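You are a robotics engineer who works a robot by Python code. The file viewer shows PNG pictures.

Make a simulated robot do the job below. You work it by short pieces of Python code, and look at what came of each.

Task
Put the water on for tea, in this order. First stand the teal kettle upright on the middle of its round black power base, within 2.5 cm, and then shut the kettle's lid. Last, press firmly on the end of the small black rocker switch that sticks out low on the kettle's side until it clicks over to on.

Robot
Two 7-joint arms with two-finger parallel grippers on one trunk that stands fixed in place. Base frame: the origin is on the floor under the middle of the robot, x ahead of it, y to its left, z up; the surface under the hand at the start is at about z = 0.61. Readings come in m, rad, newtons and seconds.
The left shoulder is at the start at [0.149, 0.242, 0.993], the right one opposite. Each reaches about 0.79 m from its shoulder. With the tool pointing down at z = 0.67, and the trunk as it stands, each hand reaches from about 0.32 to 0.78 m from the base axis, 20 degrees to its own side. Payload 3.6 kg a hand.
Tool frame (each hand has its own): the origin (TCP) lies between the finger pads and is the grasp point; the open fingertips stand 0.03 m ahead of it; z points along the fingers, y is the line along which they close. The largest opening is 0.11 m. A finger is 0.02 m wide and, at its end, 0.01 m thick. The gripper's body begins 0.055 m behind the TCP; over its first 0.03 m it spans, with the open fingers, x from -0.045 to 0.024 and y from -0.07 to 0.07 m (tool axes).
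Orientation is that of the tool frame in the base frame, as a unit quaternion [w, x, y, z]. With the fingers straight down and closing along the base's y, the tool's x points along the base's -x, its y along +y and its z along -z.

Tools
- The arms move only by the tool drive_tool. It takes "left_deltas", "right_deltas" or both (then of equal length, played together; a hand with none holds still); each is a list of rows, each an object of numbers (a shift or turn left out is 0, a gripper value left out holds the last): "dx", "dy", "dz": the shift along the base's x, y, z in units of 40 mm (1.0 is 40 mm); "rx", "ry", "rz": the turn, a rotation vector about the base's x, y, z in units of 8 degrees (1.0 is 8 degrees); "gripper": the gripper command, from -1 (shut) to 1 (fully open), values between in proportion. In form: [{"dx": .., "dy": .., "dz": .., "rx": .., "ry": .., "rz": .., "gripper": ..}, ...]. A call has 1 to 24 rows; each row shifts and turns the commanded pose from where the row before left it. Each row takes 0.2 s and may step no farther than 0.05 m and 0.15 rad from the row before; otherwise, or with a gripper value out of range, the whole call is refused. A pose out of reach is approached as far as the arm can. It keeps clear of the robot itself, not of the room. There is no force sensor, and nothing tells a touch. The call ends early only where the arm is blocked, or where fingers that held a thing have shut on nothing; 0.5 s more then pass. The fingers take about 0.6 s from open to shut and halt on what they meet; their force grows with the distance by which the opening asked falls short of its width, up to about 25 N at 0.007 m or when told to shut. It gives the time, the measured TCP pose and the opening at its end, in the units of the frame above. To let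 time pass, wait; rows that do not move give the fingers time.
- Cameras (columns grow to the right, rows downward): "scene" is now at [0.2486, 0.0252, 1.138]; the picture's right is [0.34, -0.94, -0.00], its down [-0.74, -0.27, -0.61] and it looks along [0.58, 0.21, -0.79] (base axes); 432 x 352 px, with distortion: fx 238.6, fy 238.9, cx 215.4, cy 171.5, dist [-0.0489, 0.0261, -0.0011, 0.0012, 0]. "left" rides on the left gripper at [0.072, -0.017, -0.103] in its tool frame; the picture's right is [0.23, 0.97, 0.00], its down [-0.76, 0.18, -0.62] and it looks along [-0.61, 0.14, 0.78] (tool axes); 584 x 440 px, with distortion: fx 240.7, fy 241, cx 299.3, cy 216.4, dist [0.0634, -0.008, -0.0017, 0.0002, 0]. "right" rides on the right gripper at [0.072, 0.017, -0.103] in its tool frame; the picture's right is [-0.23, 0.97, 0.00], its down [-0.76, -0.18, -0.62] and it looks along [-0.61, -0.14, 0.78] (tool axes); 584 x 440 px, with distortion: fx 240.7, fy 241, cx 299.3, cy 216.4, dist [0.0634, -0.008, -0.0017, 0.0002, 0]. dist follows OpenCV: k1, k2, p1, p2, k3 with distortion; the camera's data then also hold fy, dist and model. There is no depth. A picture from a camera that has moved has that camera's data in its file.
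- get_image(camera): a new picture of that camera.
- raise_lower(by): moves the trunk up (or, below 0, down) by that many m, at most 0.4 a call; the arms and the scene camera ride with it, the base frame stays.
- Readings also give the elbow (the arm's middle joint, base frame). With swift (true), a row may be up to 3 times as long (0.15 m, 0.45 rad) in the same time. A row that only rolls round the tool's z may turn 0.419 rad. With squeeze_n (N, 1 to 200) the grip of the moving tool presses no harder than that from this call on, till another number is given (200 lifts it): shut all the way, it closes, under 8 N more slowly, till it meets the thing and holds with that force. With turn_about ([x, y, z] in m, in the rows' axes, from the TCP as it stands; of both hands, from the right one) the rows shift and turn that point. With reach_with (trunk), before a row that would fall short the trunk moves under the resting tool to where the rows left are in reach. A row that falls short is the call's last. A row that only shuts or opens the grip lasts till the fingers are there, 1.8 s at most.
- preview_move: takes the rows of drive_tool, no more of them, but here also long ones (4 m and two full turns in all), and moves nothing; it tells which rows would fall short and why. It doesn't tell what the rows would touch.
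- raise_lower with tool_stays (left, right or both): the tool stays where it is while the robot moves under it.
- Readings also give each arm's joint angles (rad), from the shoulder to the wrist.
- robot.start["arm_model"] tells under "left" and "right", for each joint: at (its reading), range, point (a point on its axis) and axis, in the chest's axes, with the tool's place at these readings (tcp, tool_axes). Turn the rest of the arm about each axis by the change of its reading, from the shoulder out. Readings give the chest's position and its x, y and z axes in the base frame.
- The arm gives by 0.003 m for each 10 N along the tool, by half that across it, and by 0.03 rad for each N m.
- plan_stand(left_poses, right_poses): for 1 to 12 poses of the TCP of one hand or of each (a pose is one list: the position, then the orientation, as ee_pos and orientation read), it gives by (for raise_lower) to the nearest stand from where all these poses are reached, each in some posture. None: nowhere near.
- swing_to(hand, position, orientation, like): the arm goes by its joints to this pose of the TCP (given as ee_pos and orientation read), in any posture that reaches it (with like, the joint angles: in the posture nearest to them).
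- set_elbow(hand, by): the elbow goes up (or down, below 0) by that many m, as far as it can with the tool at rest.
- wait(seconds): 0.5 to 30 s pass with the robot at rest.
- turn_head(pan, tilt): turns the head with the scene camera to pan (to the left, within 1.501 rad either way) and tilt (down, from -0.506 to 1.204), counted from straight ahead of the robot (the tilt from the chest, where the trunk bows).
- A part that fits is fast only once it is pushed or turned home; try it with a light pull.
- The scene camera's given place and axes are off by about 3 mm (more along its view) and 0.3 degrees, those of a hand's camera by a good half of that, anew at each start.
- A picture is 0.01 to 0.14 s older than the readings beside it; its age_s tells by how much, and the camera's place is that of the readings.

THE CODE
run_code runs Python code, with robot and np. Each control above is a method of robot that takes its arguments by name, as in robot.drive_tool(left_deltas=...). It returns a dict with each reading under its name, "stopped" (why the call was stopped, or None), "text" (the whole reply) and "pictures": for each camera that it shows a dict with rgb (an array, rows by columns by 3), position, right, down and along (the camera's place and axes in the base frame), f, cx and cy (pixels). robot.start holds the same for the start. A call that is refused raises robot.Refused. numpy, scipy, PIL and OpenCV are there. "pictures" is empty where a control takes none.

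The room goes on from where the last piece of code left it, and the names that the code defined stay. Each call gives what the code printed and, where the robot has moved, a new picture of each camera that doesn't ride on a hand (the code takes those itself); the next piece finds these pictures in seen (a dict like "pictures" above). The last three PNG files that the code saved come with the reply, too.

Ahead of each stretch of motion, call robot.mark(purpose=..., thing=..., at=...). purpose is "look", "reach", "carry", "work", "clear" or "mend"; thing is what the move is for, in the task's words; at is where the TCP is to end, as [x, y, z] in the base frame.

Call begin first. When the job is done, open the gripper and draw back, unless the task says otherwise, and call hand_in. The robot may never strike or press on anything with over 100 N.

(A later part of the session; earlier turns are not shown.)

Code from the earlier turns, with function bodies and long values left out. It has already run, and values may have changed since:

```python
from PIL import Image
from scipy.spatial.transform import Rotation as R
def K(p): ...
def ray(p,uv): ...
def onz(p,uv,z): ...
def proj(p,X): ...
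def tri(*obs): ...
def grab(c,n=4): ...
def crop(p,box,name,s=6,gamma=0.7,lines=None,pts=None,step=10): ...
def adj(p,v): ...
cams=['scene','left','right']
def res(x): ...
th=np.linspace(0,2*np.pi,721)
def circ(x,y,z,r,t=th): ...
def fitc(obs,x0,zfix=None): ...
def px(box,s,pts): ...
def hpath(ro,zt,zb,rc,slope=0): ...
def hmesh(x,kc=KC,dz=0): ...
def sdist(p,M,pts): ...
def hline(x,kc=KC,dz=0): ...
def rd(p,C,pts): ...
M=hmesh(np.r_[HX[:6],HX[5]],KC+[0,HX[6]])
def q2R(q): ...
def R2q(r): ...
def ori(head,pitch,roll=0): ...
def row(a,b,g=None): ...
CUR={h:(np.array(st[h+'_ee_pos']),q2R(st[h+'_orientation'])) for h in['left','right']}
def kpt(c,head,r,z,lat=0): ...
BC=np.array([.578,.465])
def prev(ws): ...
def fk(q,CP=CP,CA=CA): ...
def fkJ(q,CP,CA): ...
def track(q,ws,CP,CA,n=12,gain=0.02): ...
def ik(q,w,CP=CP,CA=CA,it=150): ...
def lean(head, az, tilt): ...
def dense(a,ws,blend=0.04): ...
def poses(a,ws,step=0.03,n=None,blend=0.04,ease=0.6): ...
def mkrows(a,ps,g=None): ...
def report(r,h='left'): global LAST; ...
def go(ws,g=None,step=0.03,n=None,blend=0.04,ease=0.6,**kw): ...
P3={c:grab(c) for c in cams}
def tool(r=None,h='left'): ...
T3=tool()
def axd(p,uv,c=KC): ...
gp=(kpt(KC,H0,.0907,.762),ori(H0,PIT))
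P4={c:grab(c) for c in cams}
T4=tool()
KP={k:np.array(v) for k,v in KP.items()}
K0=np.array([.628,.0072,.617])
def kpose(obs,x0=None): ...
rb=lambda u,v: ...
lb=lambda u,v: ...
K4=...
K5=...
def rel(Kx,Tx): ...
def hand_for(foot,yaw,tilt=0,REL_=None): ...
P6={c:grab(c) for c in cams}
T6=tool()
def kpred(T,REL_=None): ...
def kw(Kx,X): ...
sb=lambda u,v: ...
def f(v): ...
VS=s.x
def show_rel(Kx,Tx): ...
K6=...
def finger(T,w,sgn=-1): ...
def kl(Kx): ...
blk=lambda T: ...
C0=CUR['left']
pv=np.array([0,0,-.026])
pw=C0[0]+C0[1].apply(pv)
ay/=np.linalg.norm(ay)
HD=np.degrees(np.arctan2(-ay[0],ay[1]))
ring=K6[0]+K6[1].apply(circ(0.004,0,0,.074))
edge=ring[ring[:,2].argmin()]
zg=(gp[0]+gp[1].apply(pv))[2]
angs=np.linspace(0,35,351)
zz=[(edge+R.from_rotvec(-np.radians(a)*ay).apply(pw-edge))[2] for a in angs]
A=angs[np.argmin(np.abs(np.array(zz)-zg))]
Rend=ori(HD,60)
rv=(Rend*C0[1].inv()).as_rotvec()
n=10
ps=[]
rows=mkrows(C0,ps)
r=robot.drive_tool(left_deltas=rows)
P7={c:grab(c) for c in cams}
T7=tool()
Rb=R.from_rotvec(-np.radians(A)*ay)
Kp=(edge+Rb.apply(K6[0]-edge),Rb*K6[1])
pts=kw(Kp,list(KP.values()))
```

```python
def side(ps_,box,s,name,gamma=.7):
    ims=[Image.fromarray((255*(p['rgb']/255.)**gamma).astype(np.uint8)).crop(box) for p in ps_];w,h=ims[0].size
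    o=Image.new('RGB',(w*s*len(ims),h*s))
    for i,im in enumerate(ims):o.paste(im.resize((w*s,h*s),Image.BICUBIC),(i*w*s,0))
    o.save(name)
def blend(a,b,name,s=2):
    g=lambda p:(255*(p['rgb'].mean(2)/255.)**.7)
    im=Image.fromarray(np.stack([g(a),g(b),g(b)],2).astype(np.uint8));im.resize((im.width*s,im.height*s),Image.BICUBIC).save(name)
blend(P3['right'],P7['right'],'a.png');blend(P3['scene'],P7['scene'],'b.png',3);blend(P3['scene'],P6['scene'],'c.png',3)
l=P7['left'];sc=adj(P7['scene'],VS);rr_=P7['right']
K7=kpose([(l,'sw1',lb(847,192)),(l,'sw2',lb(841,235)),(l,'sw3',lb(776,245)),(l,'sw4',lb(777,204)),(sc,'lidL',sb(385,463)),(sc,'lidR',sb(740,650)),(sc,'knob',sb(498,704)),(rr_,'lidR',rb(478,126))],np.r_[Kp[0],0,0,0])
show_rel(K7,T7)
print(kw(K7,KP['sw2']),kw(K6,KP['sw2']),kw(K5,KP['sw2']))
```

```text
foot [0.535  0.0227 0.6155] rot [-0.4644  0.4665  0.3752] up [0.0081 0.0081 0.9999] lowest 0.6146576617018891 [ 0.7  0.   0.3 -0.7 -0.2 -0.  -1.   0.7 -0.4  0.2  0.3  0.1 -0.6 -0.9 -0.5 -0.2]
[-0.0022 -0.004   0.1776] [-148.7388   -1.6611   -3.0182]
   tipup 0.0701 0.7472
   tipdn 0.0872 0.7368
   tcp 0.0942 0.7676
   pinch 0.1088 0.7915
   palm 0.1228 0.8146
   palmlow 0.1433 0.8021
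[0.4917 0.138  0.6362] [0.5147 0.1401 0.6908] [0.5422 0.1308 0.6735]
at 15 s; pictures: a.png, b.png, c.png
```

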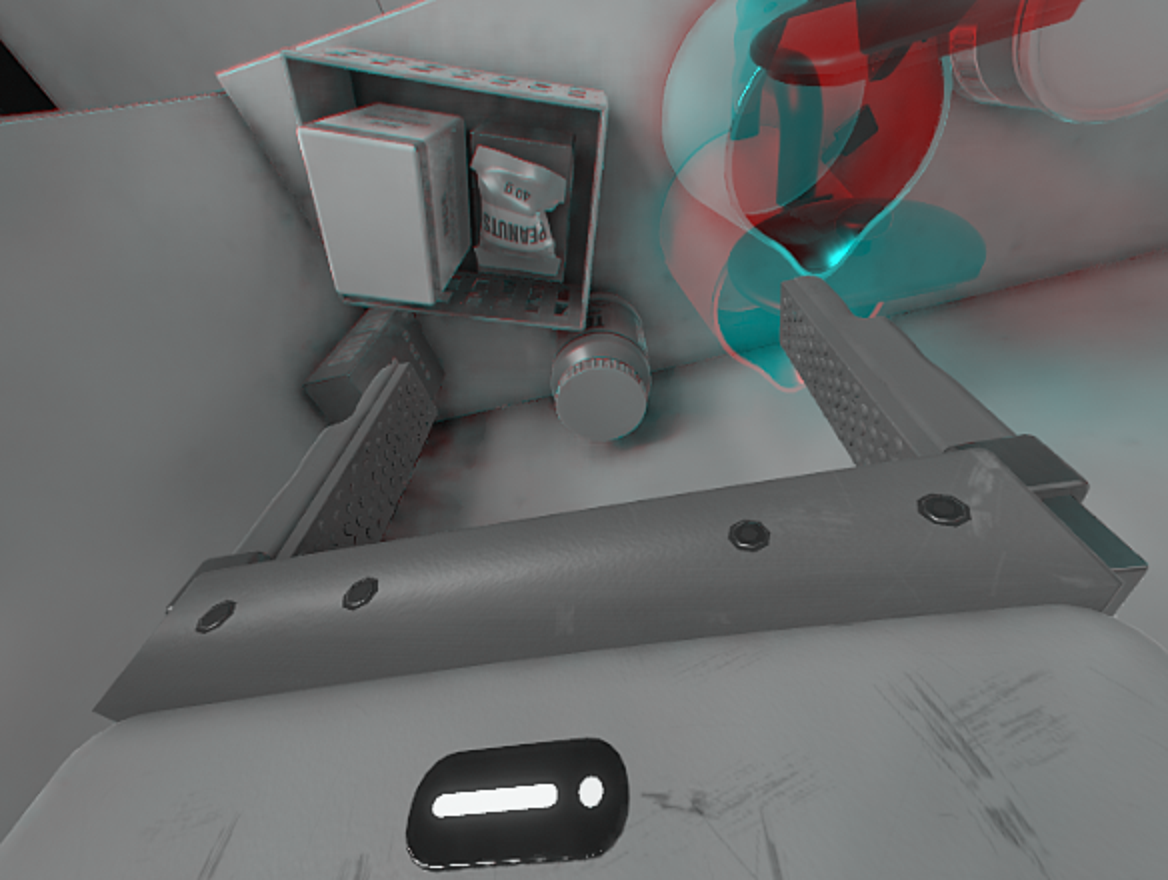

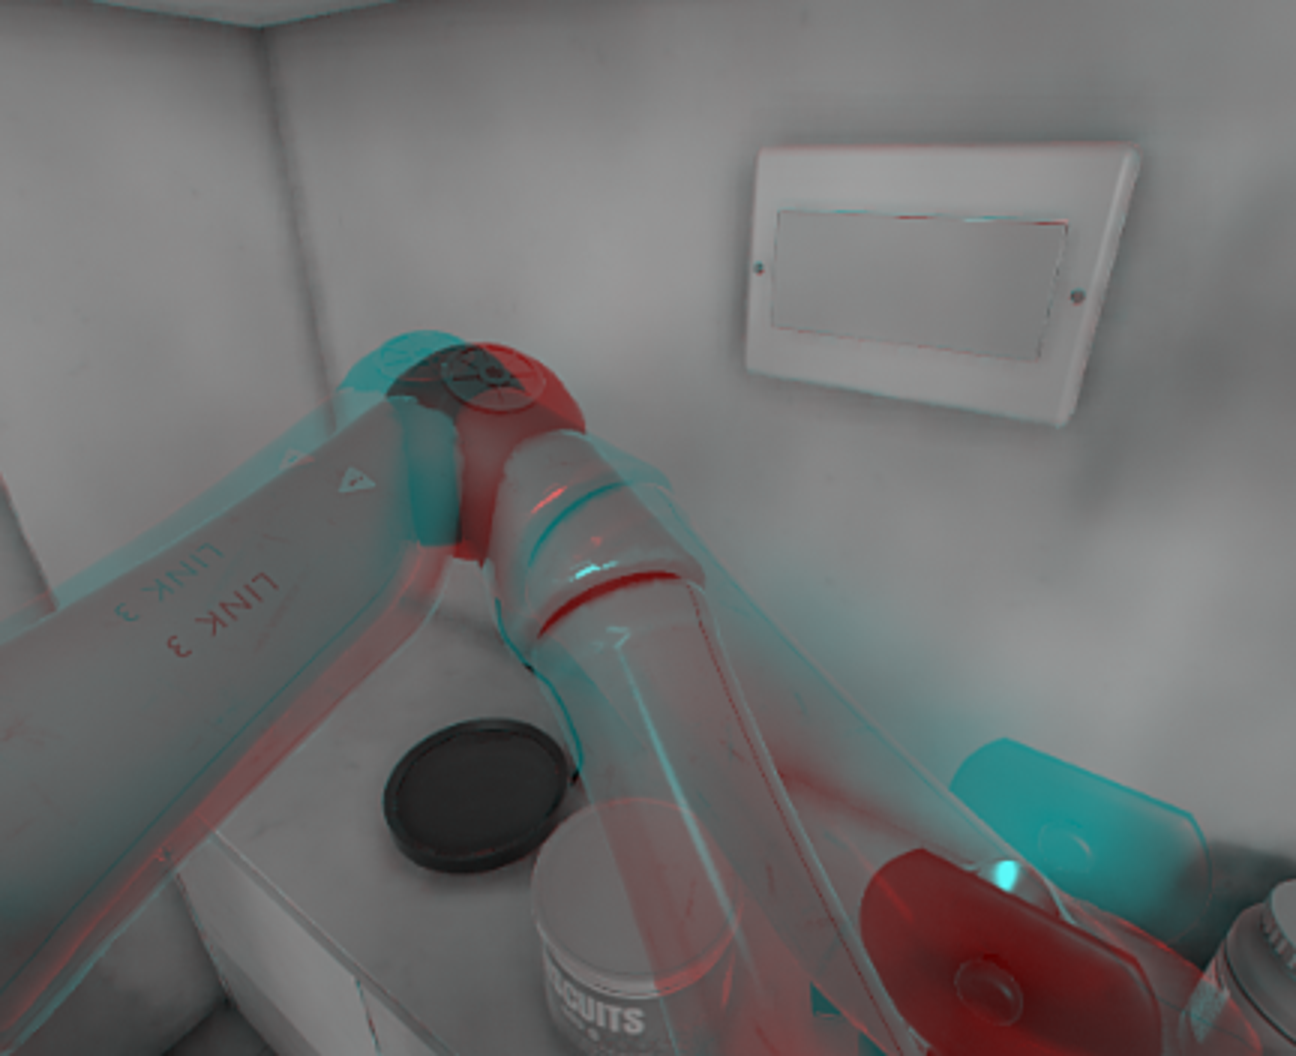

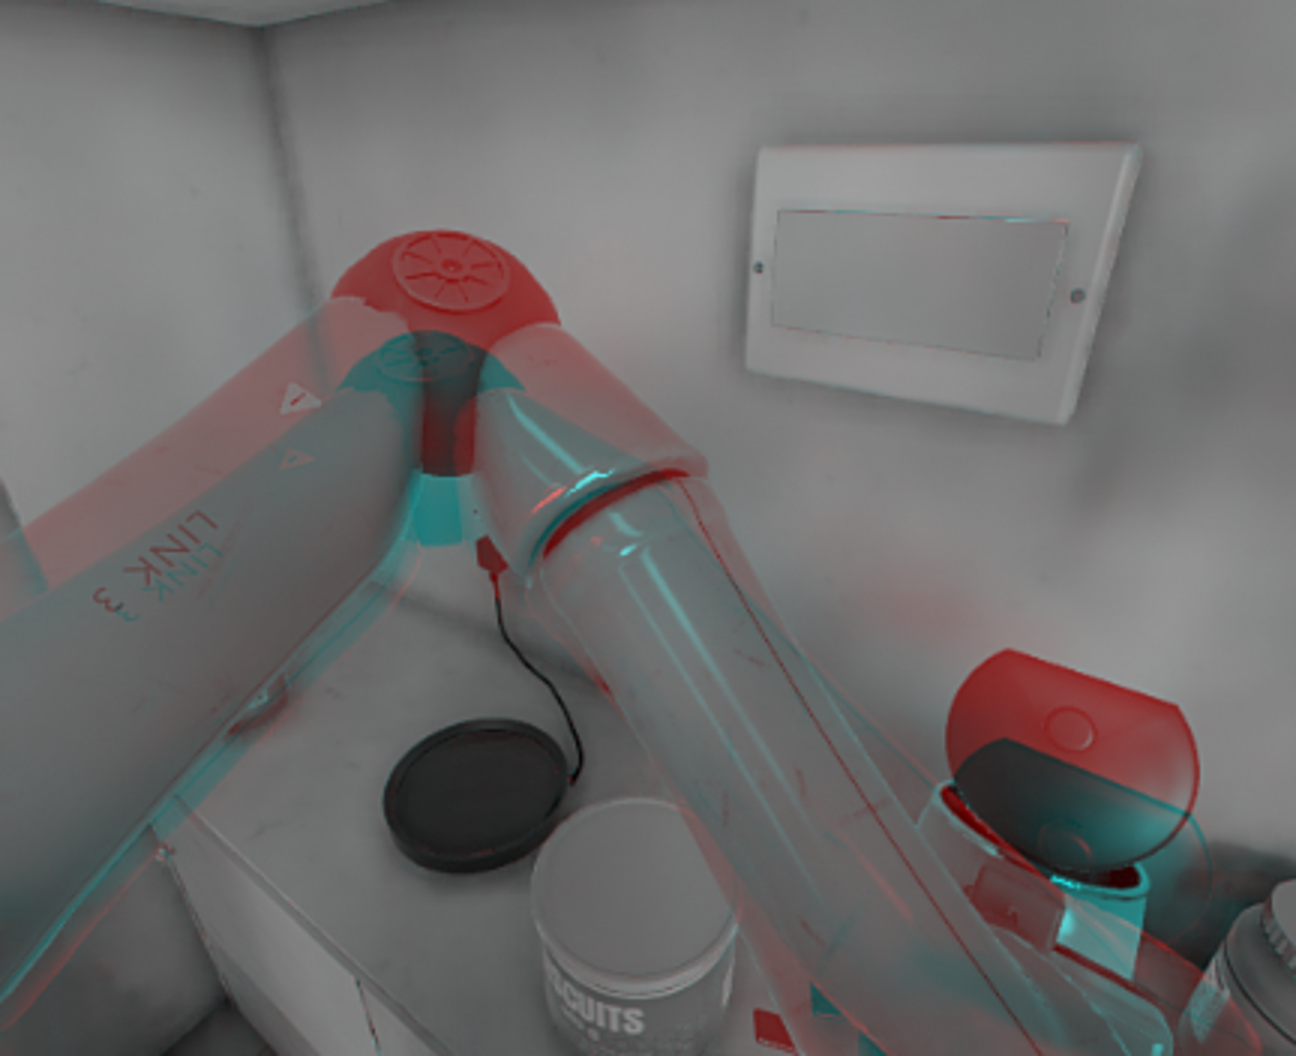

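```python
rim=px((300,0),4,[(322,133),(280,200),(255,280),(251,350),(268,415),(290,448),(615,385),(660,320),(690,250),(702,180),(701,125)])
for z in(.80,.805,.81): print(fitc([(P7['right'],rim)],[.54,.02,z,.059],z))
ft=px((0,0),2,[(470,125),(500,96),(540,80),(580,77),(600,78),(690,117),(715,150)])
for z in(.612,.617,.622): print(fitc([(P7['left'],ft)],[.54,.02,z,.074],z))
print(kw(K7,[.628,.0072,.805]),kw(K7,KP['hinge']))
# handle outline in this view and the first close view
Kc=lambda Kx,X:kw(Kx,X.reshape(-1,3)).reshape(X.shape)
M7=Kc(K7,M)
crop(P7['left'],(180,0,440,260),'a.png',4,lines=[M7[:,j] for j in range(0,16,4)]+finger(T7,.024)+kl(K7)[:2],step=20)
```

```text
(array([0.5409, 0.0279, 0.8   , 0.0606]), array([-0.5,  0.4,  0.3,  0.3, -0.1, -0.6,  0.1,  0.2,  0.2, -0.3, -0.1,  0. ]))
(array([0.5397, 0.0261, 0.805 , 0.0597]), array([-0.5,  0.4,  0.3,  0.3, -0.1, -0.6,  0.1,  0.2,  0.2, -0.3, -0.1,  0. ]))
(array([0.5384, 0.0243, 0.81  , 0.0588]), array([-0.5,  0.4,  0.3,  0.3, -0.1, -0.5,  0.1,  0.2,  0.2, -0.3, -0.1,  0. ]))
(array([0.5394, 0.0234, 0.612 , 0.0751]), array([ 0. ,  0.1, -0. , -0.3, -0.1,  0.6, -0.4,  0. ]))
(array([0.5343, 0.0233, 0.617 , 0.0733]), array([ 0. ,  0.1, -0. , -0.3, -0.1,  0.6, -0.4,  0. ]))
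(array([0.5291, 0.0233, 0.622 , 0.0715]), array([ 0. ,  0.1, -0. , -0.3, -0.1,  0.6, -0.4,  0. ]))
[0.5365 0.0243 0.8035] [0.4784 0.0414 0.8088]
at 15 s; pictures: a.png
```

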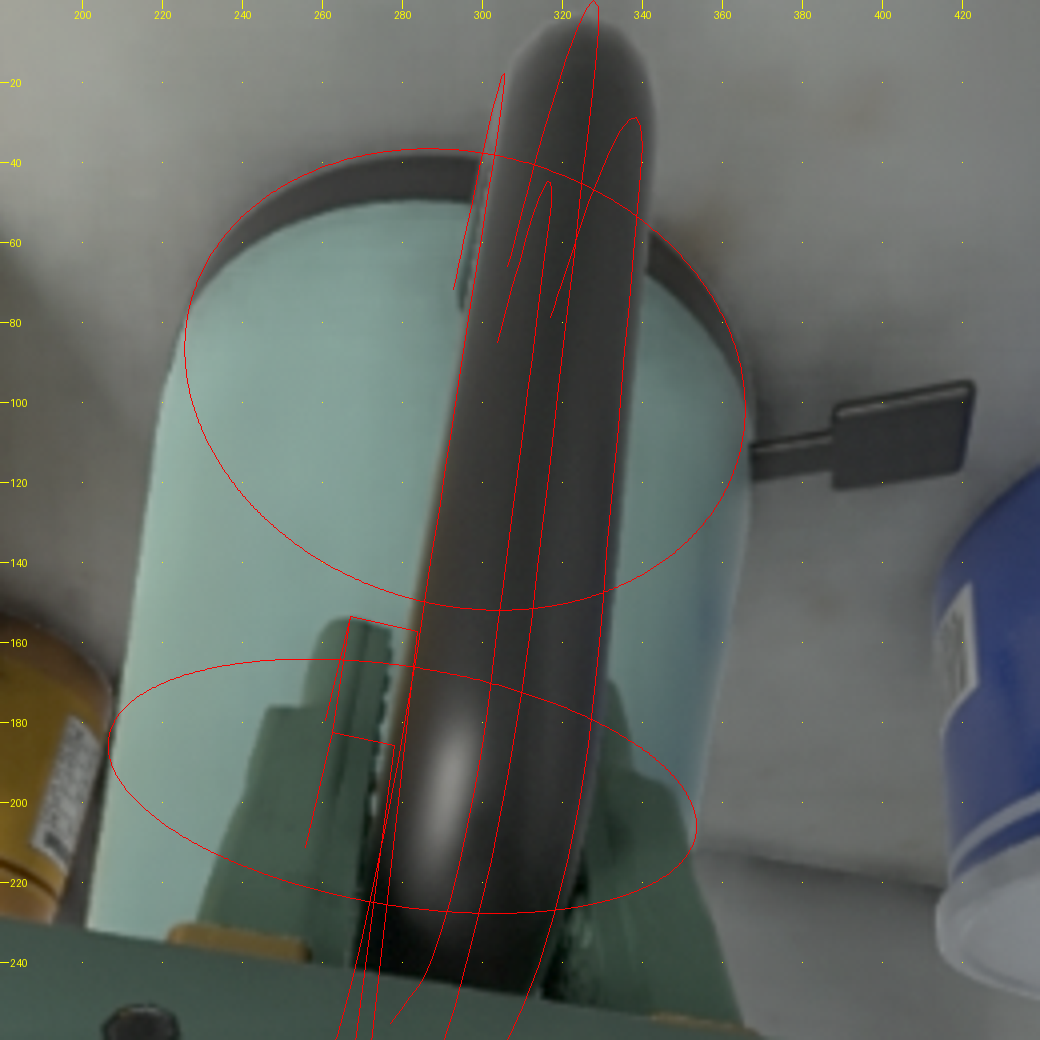

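```python
tg=(np.array([0.4586,0.032,0.7545]),ori(-4.0,60))
robot.mark(purpose='mend',thing='teal kettle',at=list(map(float,tg[0])))
ps=poses(CUR['left'],[tg],n=4,ease=1.0)
r=robot.drive_tool(left_deltas=[{'gripper':-.38}]+mkrows(CUR['left'],ps));CUR['left']=tg;report(r)
P8={c:grab(c) for c in cams};T8=tool()
pts=kw(K7,list(KP.values()))
crop(P8['left'],(0,0,584,440),'a.png',2,step=50,pts=pts)
blend(P7['right'],P8['right'],'b.png');blend(P7['scene'],P8['scene'],'c.png',3)
```

```text
stopped None t 17.1 pos [0.4559, 0.033, 0.7547] err mm [-2.7  1.   0.2] rot err deg [-0.0361  0.3157  0.19  ] grip 0.0344 q [2.189, 0.199, -2.056, 2.283, -2.625, 1.593, -1.459] chest [0.1295, 0.0003, 1.001]
at 17 s; pictures: scene, a.png, b.png, c.png
```

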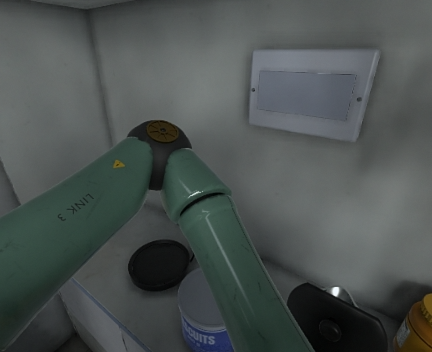

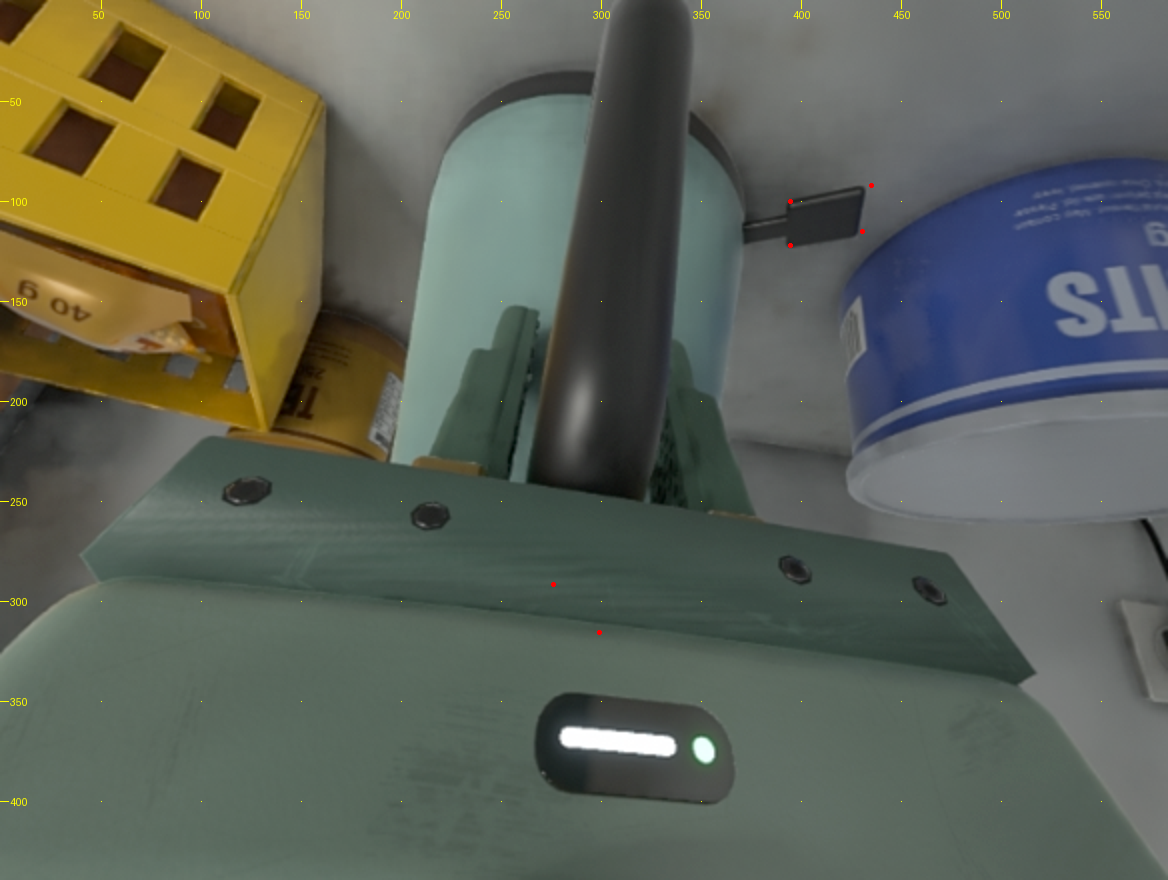

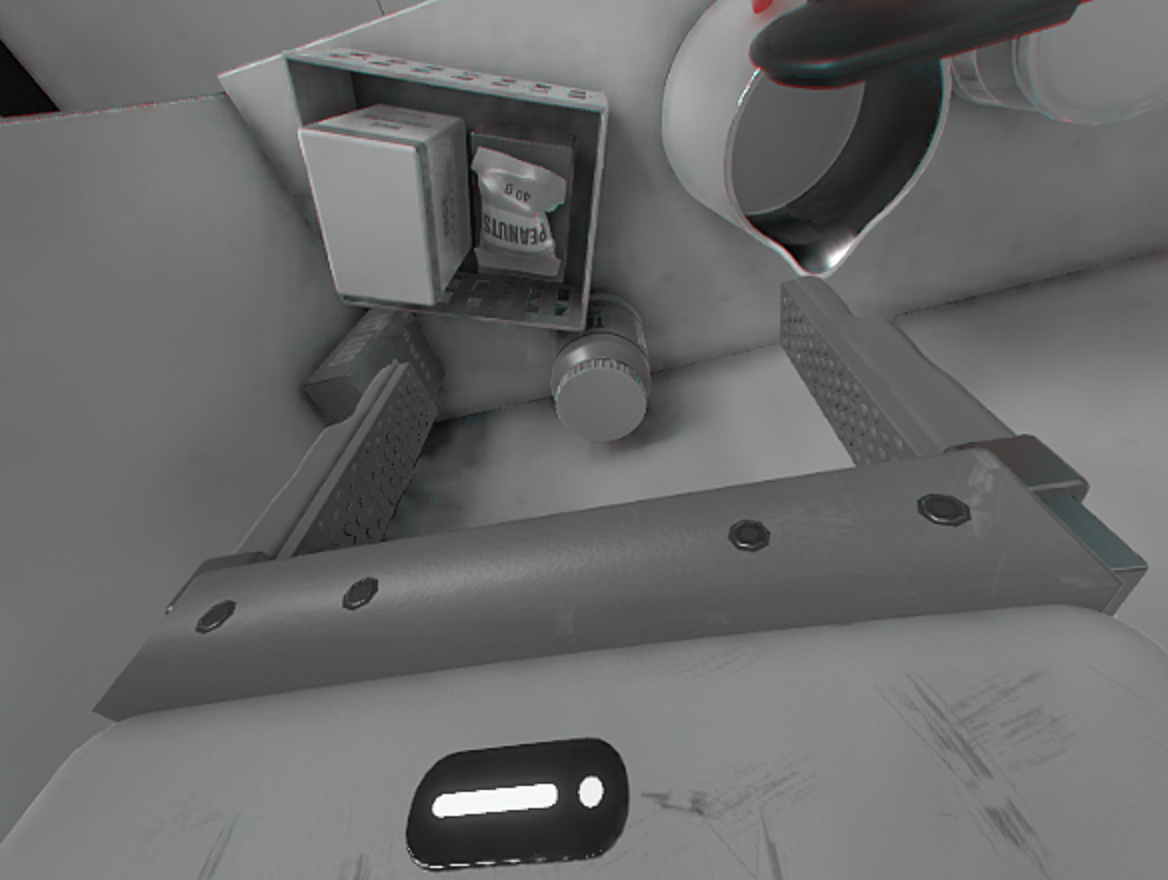

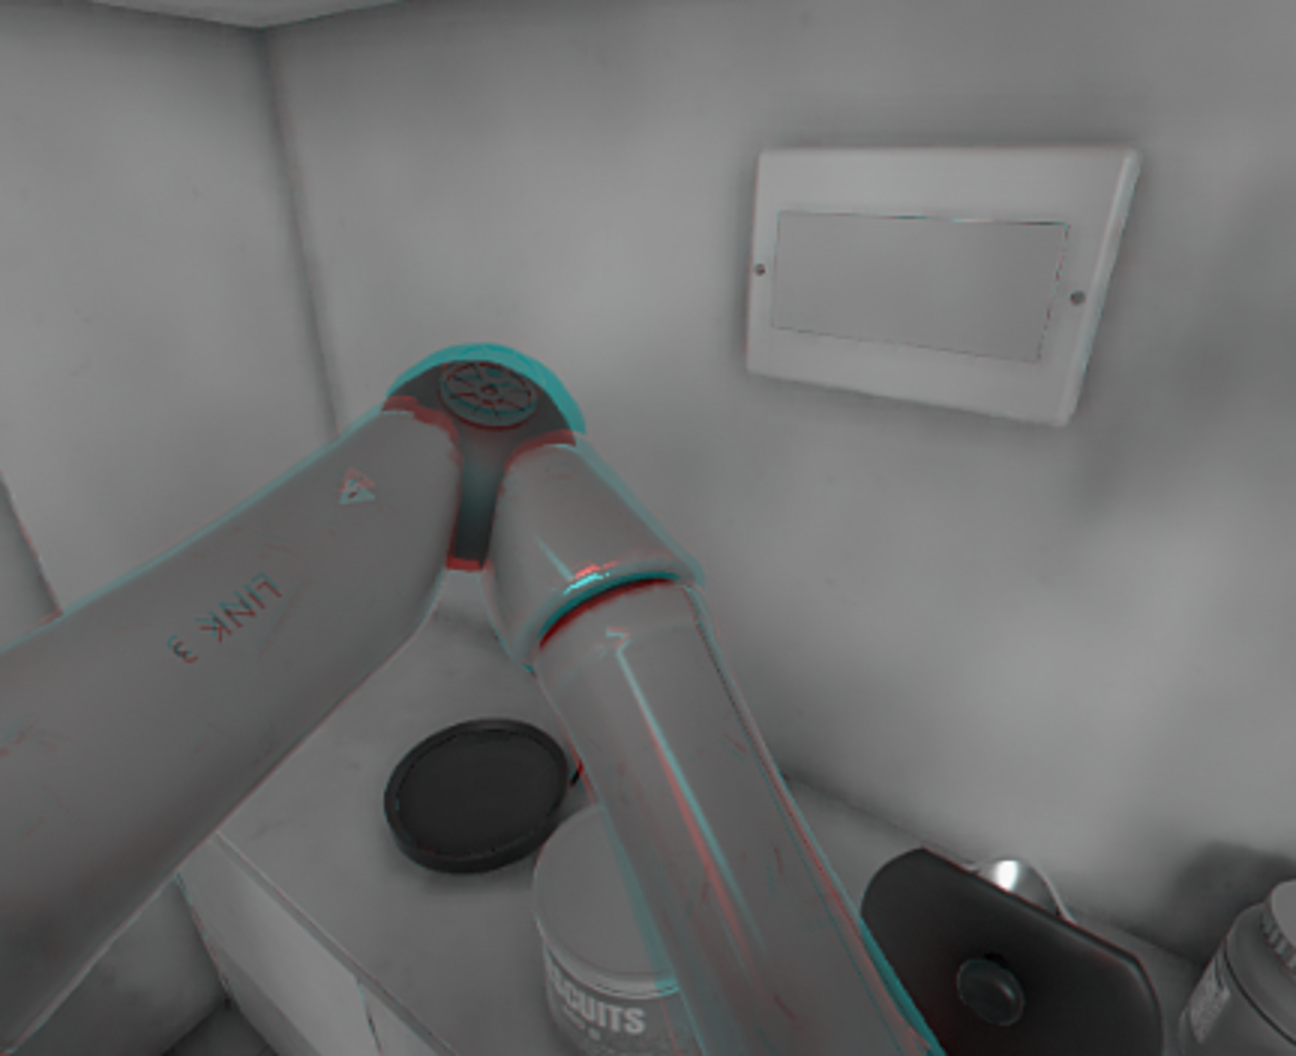

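```python
tg=(CUR['left'][0]+[.005,-.0005,0],CUR['left'][1])
robot.mark(purpose='mend',thing='teal kettle',at=list(map(float,tg[0])))
r=go([tg],n=2)
P9={c:grab(c) for c in cams};T9=tool()
crop(P9['left'],(0,0,584,440),'a.png',2,step=50,pts=pts)
blend(P8['right'],P9['right'],'b.png');blend(P8['left'],P9['left'],'c.png',2)
```

```text
stopped None t 17.8 pos [0.4598, 0.0322, 0.7552] err mm [-3.8  0.7  0.7] rot err deg [-0.0235  0.6771  0.1907] grip 0.0345 q [2.189, 0.204, -2.053, 2.271, -2.611, 1.583, -1.473] chest [0.1295, 0.0003, 1.0009]
at 18 s; pictures: scene, a.png, b.png, c.png
```

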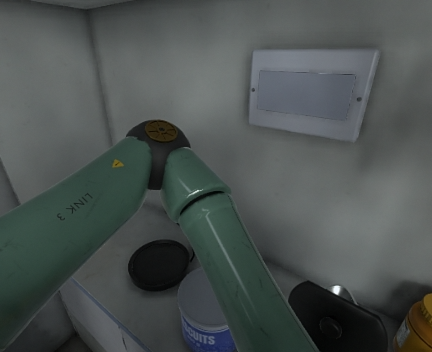

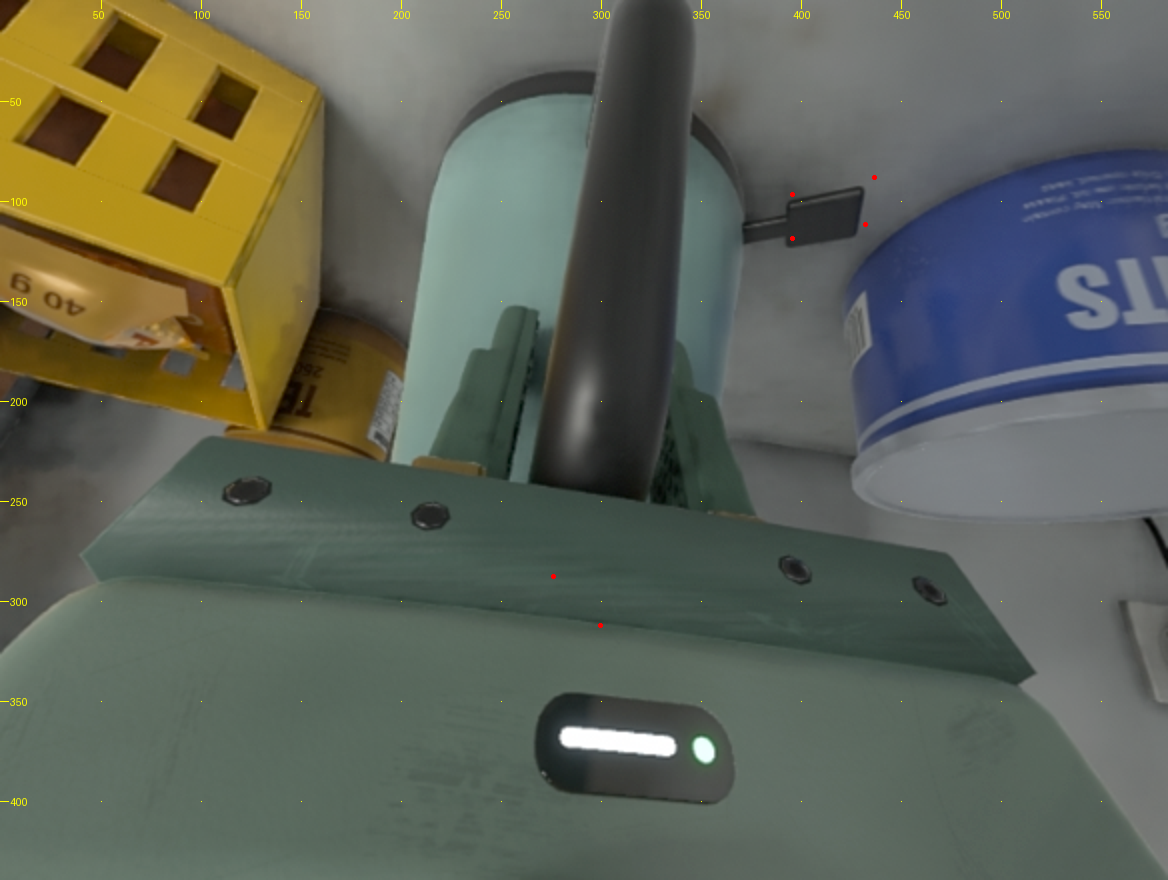

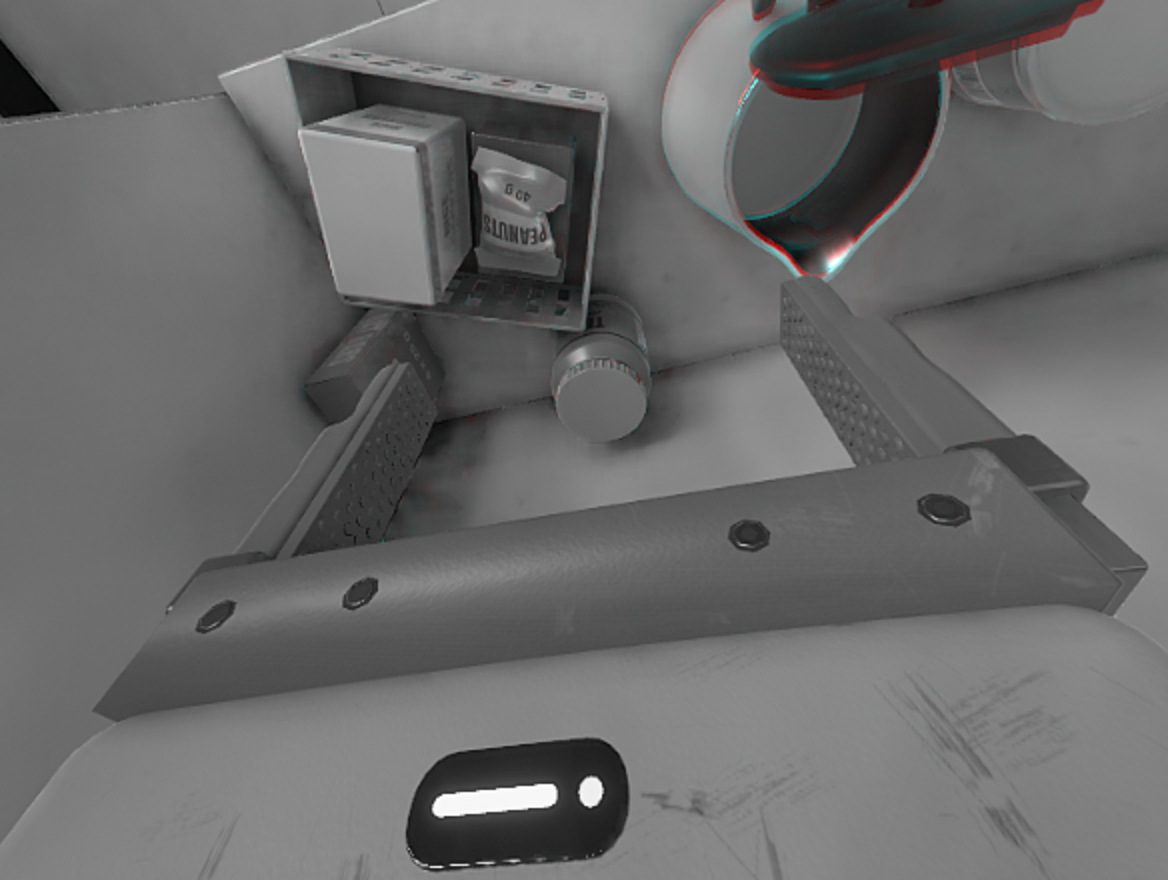

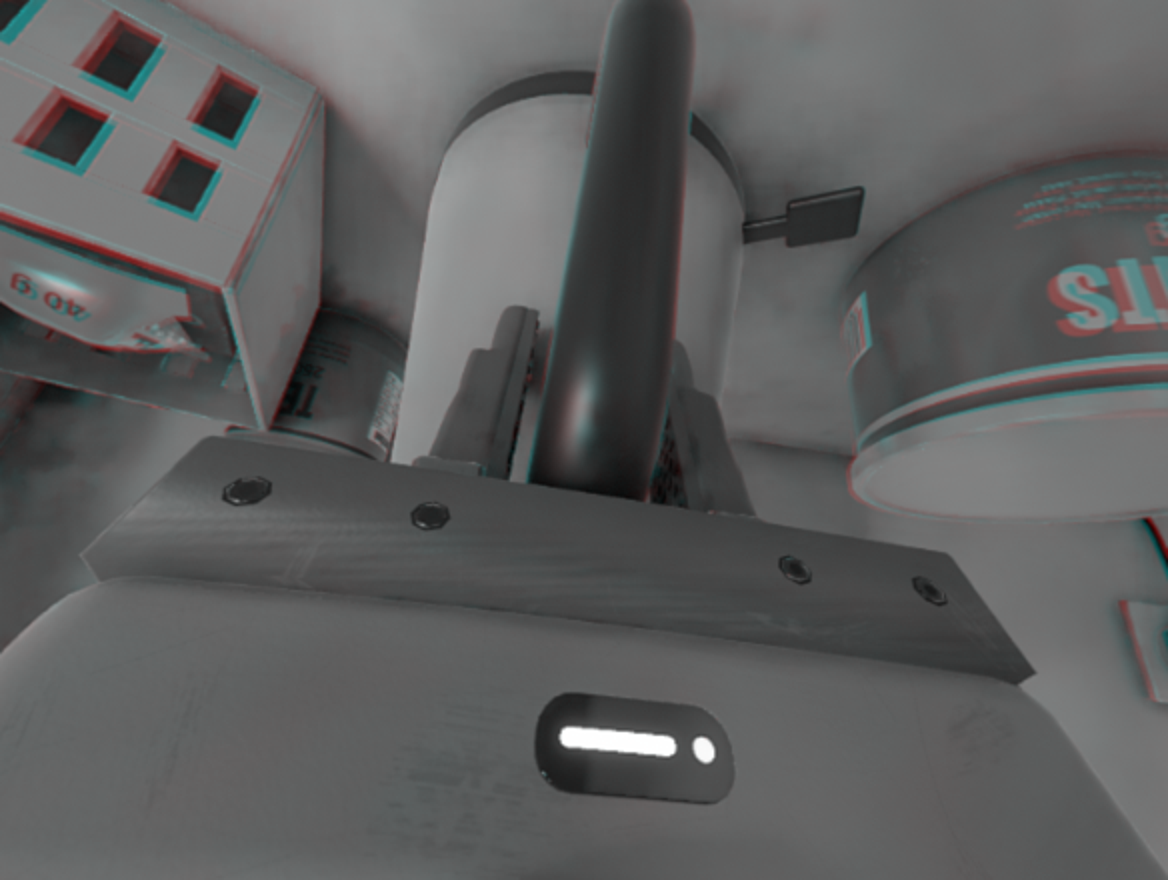

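```python
C0=CUR['left'];tg=(C0[0]+[0.0,0,.035],C0[1])
robot.mark(purpose='carry',thing='teal kettle',at=list(map(float,tg[0])))
ps=poses(C0,[tg],n=4,ease=1.0)
r=robot.drive_tool(left_deltas=[{'gripper':-1}]+mkrows(C0,ps));CUR['left']=tg;report(r)
P10={c:grab(c) for c in cams};T10=tool()
crop(P10['left'],(0,0,584,440),'a.png',2,step=50)
crop(P10['right'],(300,0,584,220),'b.png',4,step=50)
crop(P10['scene'],(230,190,432,352),'c.png',5)
```

```text
stopped None t 19.8 pos [0.4621, 0.0314, 0.7914] err mm [-1.5 -0.1  1.9] rot err deg [-0.1045  0.6799  0.0505] grip 0.0242 q [2.255, 0.241, -1.965, 2.292, -2.513, 1.609, -1.541] chest [0.1307, 0.0001, 0.9999]
at 20 s; pictures: scene, a.png, b.png, c.png
```

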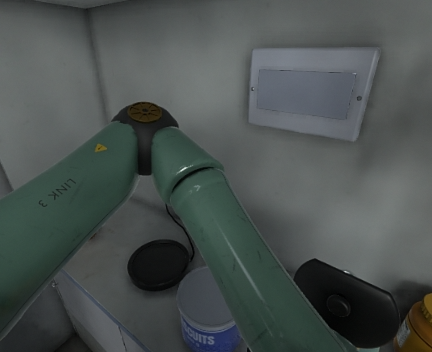

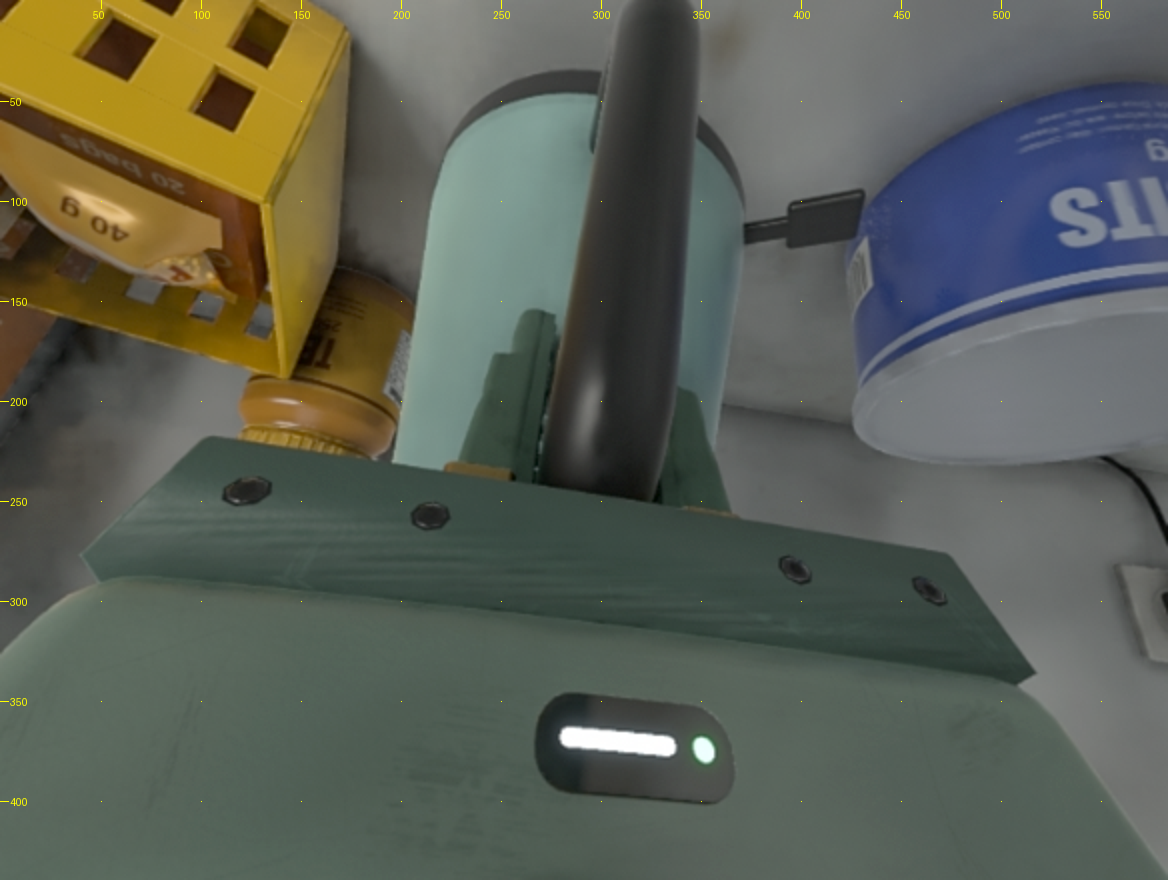

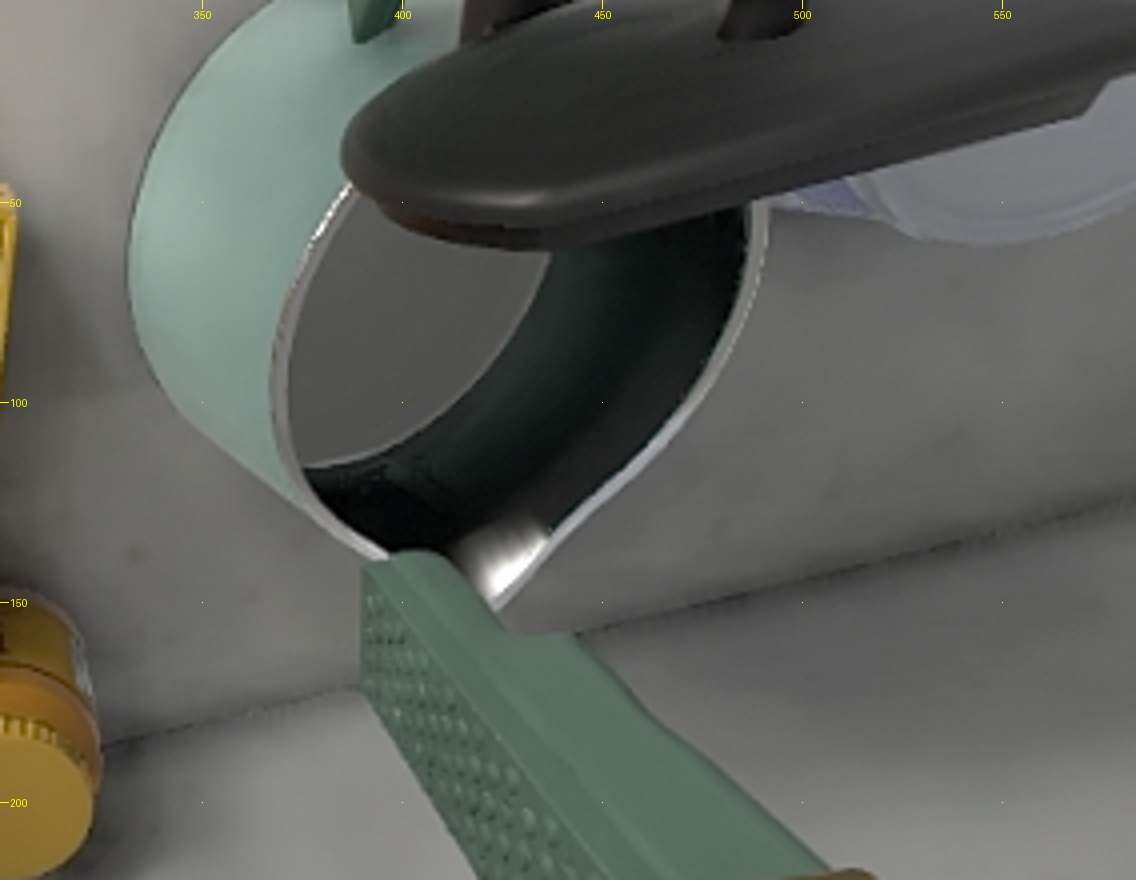

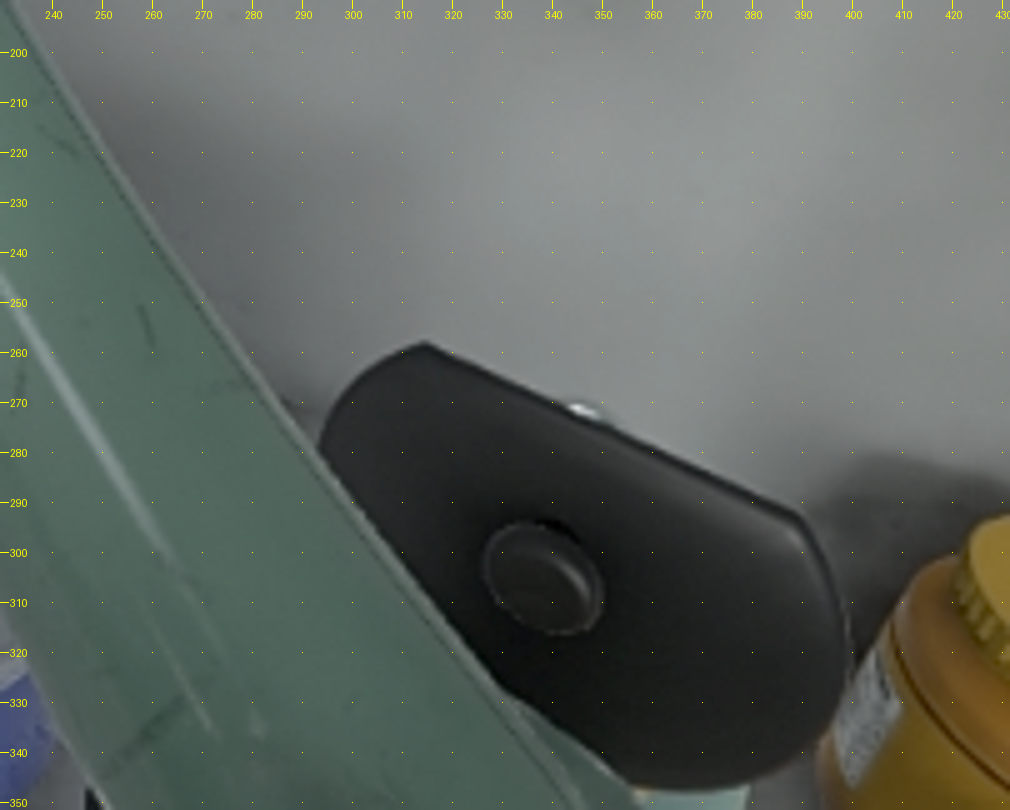

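```python
l=P10['left'];sc=adj(P10['scene'],VS);rr_=P10['right']
K10=kpose([(l,'sw1',lb(865,191)),(l,'sw2',lb(857,238)),(l,'sw3',lb(787,248)),(l,'sw4',lb(788,203)),(sc,'lidL',sb(426,342)),(sc,'lidR',sb(797,514)),(sc,'knob',sb(542,578)),(rr_,'lidR',rb(535,200))],np.r_[.54,.02,.65,0,0,0])
show_rel(K10,T10)
# kettle frame with the foot centred on the true axis; relative to the commanded pose, so the sag is included
K10c=(K10[0]+K10[1].apply([.003,0,0]),K10[1]);REL=rel(K10c,T10)
Mk=np.concatenate([M.reshape(-1,3)[::3]]+[circ(*K0[:2],z,r_,th[::20]) for z,r_ in((.614,.076),(.65,.076),(.73,.067),(.806,.06))]+[np.array(list(KP.values())),[[.712,0,.806],[.565,-.047,.87],[.575,.072,.87],[.572,-.043,.895]]])-K0-[.003,0,0]
def clear(T):
    Kx=kpred(T);X=Kx[0]+Kx[1].apply(Mk)
    dr=np.hypot(X[:,0]-.5255,X[:,1]-.2387)-.075;dz=X[:,2]-.735;tin=np.hypot(np.maximum(dr,0),np.maximum(dz,0)).min()
    bx=lambda lo,hi:np.linalg.norm(np.maximum(0,np.maximum(np.array(lo)-X,X-np.array(hi))),axis=1).min()
    return round(tin,3),round(min(bx([.518,-.2,1.0],[.546,-.038,1.1]),bx([.5,-.2,1.08],[.58,-.035,1.2])),3),round(.77-X[:,0].max(),3)
YW=25
ws=[hand_for([.535,.042,.725],7),hand_for([.545,.075,.775],9),hand_for([.585,.24,.775],16),hand_for([.585,.44,.775],YW-2),hand_for([*BC,.73],YW),hand_for([*BC,.672],YW)]
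ps=poses(CUR['left'],ws,step=.04,blend=.07);print(len(ps))
for w in ps:print(w[0],kpred(w)[0],clear(w))
rows=mkrows(CUR['left'],ps);print(robot.preview_move(left_deltas=rows)['text'])
print(prev(ws+[hand_for([*BC,.635],YW)]))
```

```text
foot [0.5416 0.0202 0.6486] rot [-0.2926  1.1092 -1.7944] up [0.0194 0.0048 0.9998] lowest 0.6470850425975747 [ 0.6  0.3 -0.3 -0.9 -0.3 -0.4 -0.   0.9  0.2  0.5  1.2  2.4 -0.4 -0.   1.7  1.1]
[ 0.0002 -0.0053  0.1637] [-149.5909   -0.9181   -1.9585]
   tipup 0.0591 0.7375
   tipdn 0.0763 0.7274
   tcp 0.0829 0.7583
   pinch 0.097 0.7825
   palm 0.1107 0.8057
   palmlow 0.1314 0.7936
21
[0.4615 0.0327 0.8008] [0.546  0.0236 0.659 ] (np.float64(0.027), np.float64(0.054), np.float64(0.142))
[0.4587 0.0342 0.8155] [0.5437 0.0277 0.6737] (np.float64(0.026), np.float64(0.046), np.float64(0.144))
[0.4554 0.0361 0.8334] [0.5408 0.0328 0.6918] (np.float64(0.025), np.float64(0.042), np.float64(0.147))
[0.4527 0.04   0.8548] [0.5384 0.0401 0.7134] (np.float64(0.023), np.float64(0.041), np.float64(0.15))
[0.4526 0.0484 0.8796] [0.5384 0.0515 0.7383] (np.float64(0.03), np.float64(0.045), np.float64(0.15))
[0.4579 0.0662 0.9029] [0.5436 0.0713 0.7616] (np.float64(0.03), np.float64(0.056), np.float64(0.145))
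[0.4662 0.0959 0.9133] [0.5518 0.1032 0.772 ] (np.float64(0.034), np.float64(0.079), np.float64(0.137))
[0.4753 0.1293 0.9162] [0.5606 0.1388 0.7749] (np.float64(0.037), np.float64(0.111), np.float64(0.129))
[0.4846 0.1642 0.9163] [0.5696 0.1762 0.775 ] (np.float64(0.037), np.float64(0.146), np.float64(0.12))
[0.4925 0.2005 0.9163] [0.5772 0.2147 0.775 ] (np.float64(0.037), np.float64(0.183), np.float64(0.113))
[0.498  0.2375 0.9163] [0.5823 0.2541 0.775 ] (np.float64(0.037), np.float64(0.221), np.float64(0.108))
[0.501  0.2746 0.9163] [0.5848 0.2933 0.775 ] (np.float64(0.037), np.float64(0.259), np.float64(0.106))
[0.5018 0.3111 0.9163] [0.5852 0.3317 0.775 ] (np.float64(0.037), np.float64(0.297), np.float64(0.106))
[0.5023 0.3461 0.9163] [0.5851 0.3686 0.775 ] (np.float64(0.037), np.float64(0.333), np.float64(0.106))
[0.5025 0.379  0.9146] [0.5848 0.4033 0.7732] (np.float64(0.042), np.float64(0.367), np.float64(0.107))
[0.5019 0.4085 0.9075] [0.5837 0.4346 0.7662] (np.float64(0.059), np.float64(0.397), np.float64(0.109))
[0.4996 0.4273 0.8888] [0.5808 0.4551 0.7475] (np.float64(0.071), np.float64(0.417), np.float64(0.112))
[0.4977 0.4341 0.8653] [0.5786 0.4628 0.724 ] (np.float64(0.078), np.float64(0.425), np.float64(0.115))
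[0.4972 0.436  0.8442] [0.578  0.465  0.7028] (np.float64(0.08), np.float64(0.428), np.float64(0.116))
[0.4972 0.436  0.8267] [0.578  0.465  0.6854] (np.float64(0.08), np.float64(0.43), np.float64(0.116))
[0.4972 0.436  0.8133] [0.578 0.465 0.672] (np.float64(0.08), np.float64(0.433), np.float64(0.116))
every row is in reach
every row is in reach
at 20 s; pictures: scene
```

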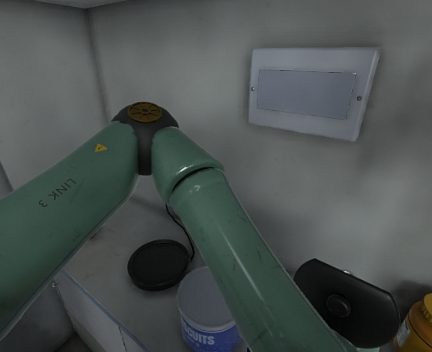

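```python
ws[-1]=hand_for([*BC,.678],YW)
ps=poses(CUR['left'],ws,n=23,blend=.07,ease=.8);rows=mkrows(CUR['left'],ps)
robot.mark(purpose='carry',thing='teal kettle',at=list(map(float,ps[-1][0])))
r=robot.drive_tool(left_deltas=rows);CUR['left']=ps[-1];report(r)
P11={c:grab(c) for c in cams};T11=tool()
Kp=kpred(T11);bl=[circ(*BC,.642,.085),circ(*BC,.616,.083),Kp[0]+Kp[1].apply(circ(0,0,0,.074))]
crop(P11['left'],(150,0,470,200),'a.png',4,step=20,lines=bl,gamma=.6)
crop(adj(P11['scene'],VS),(70,130,260,310),'c.png',6,lines=bl,gamma=.6)
```

```text
stopped None t 25.1 pos [0.4947, 0.4356, 0.8188] err mm [-2.4556 -0.4497 -0.5144] rot err deg [-1.1788  0.1141 -0.0356] grip 0.0242 q [2.477, 1.637, -2.115, 2.29, -2.531, 1.583, -2.494] chest [0.1316, 0.002, 0.9994]
at 25 s; pictures: scene, a.png, c.png
```

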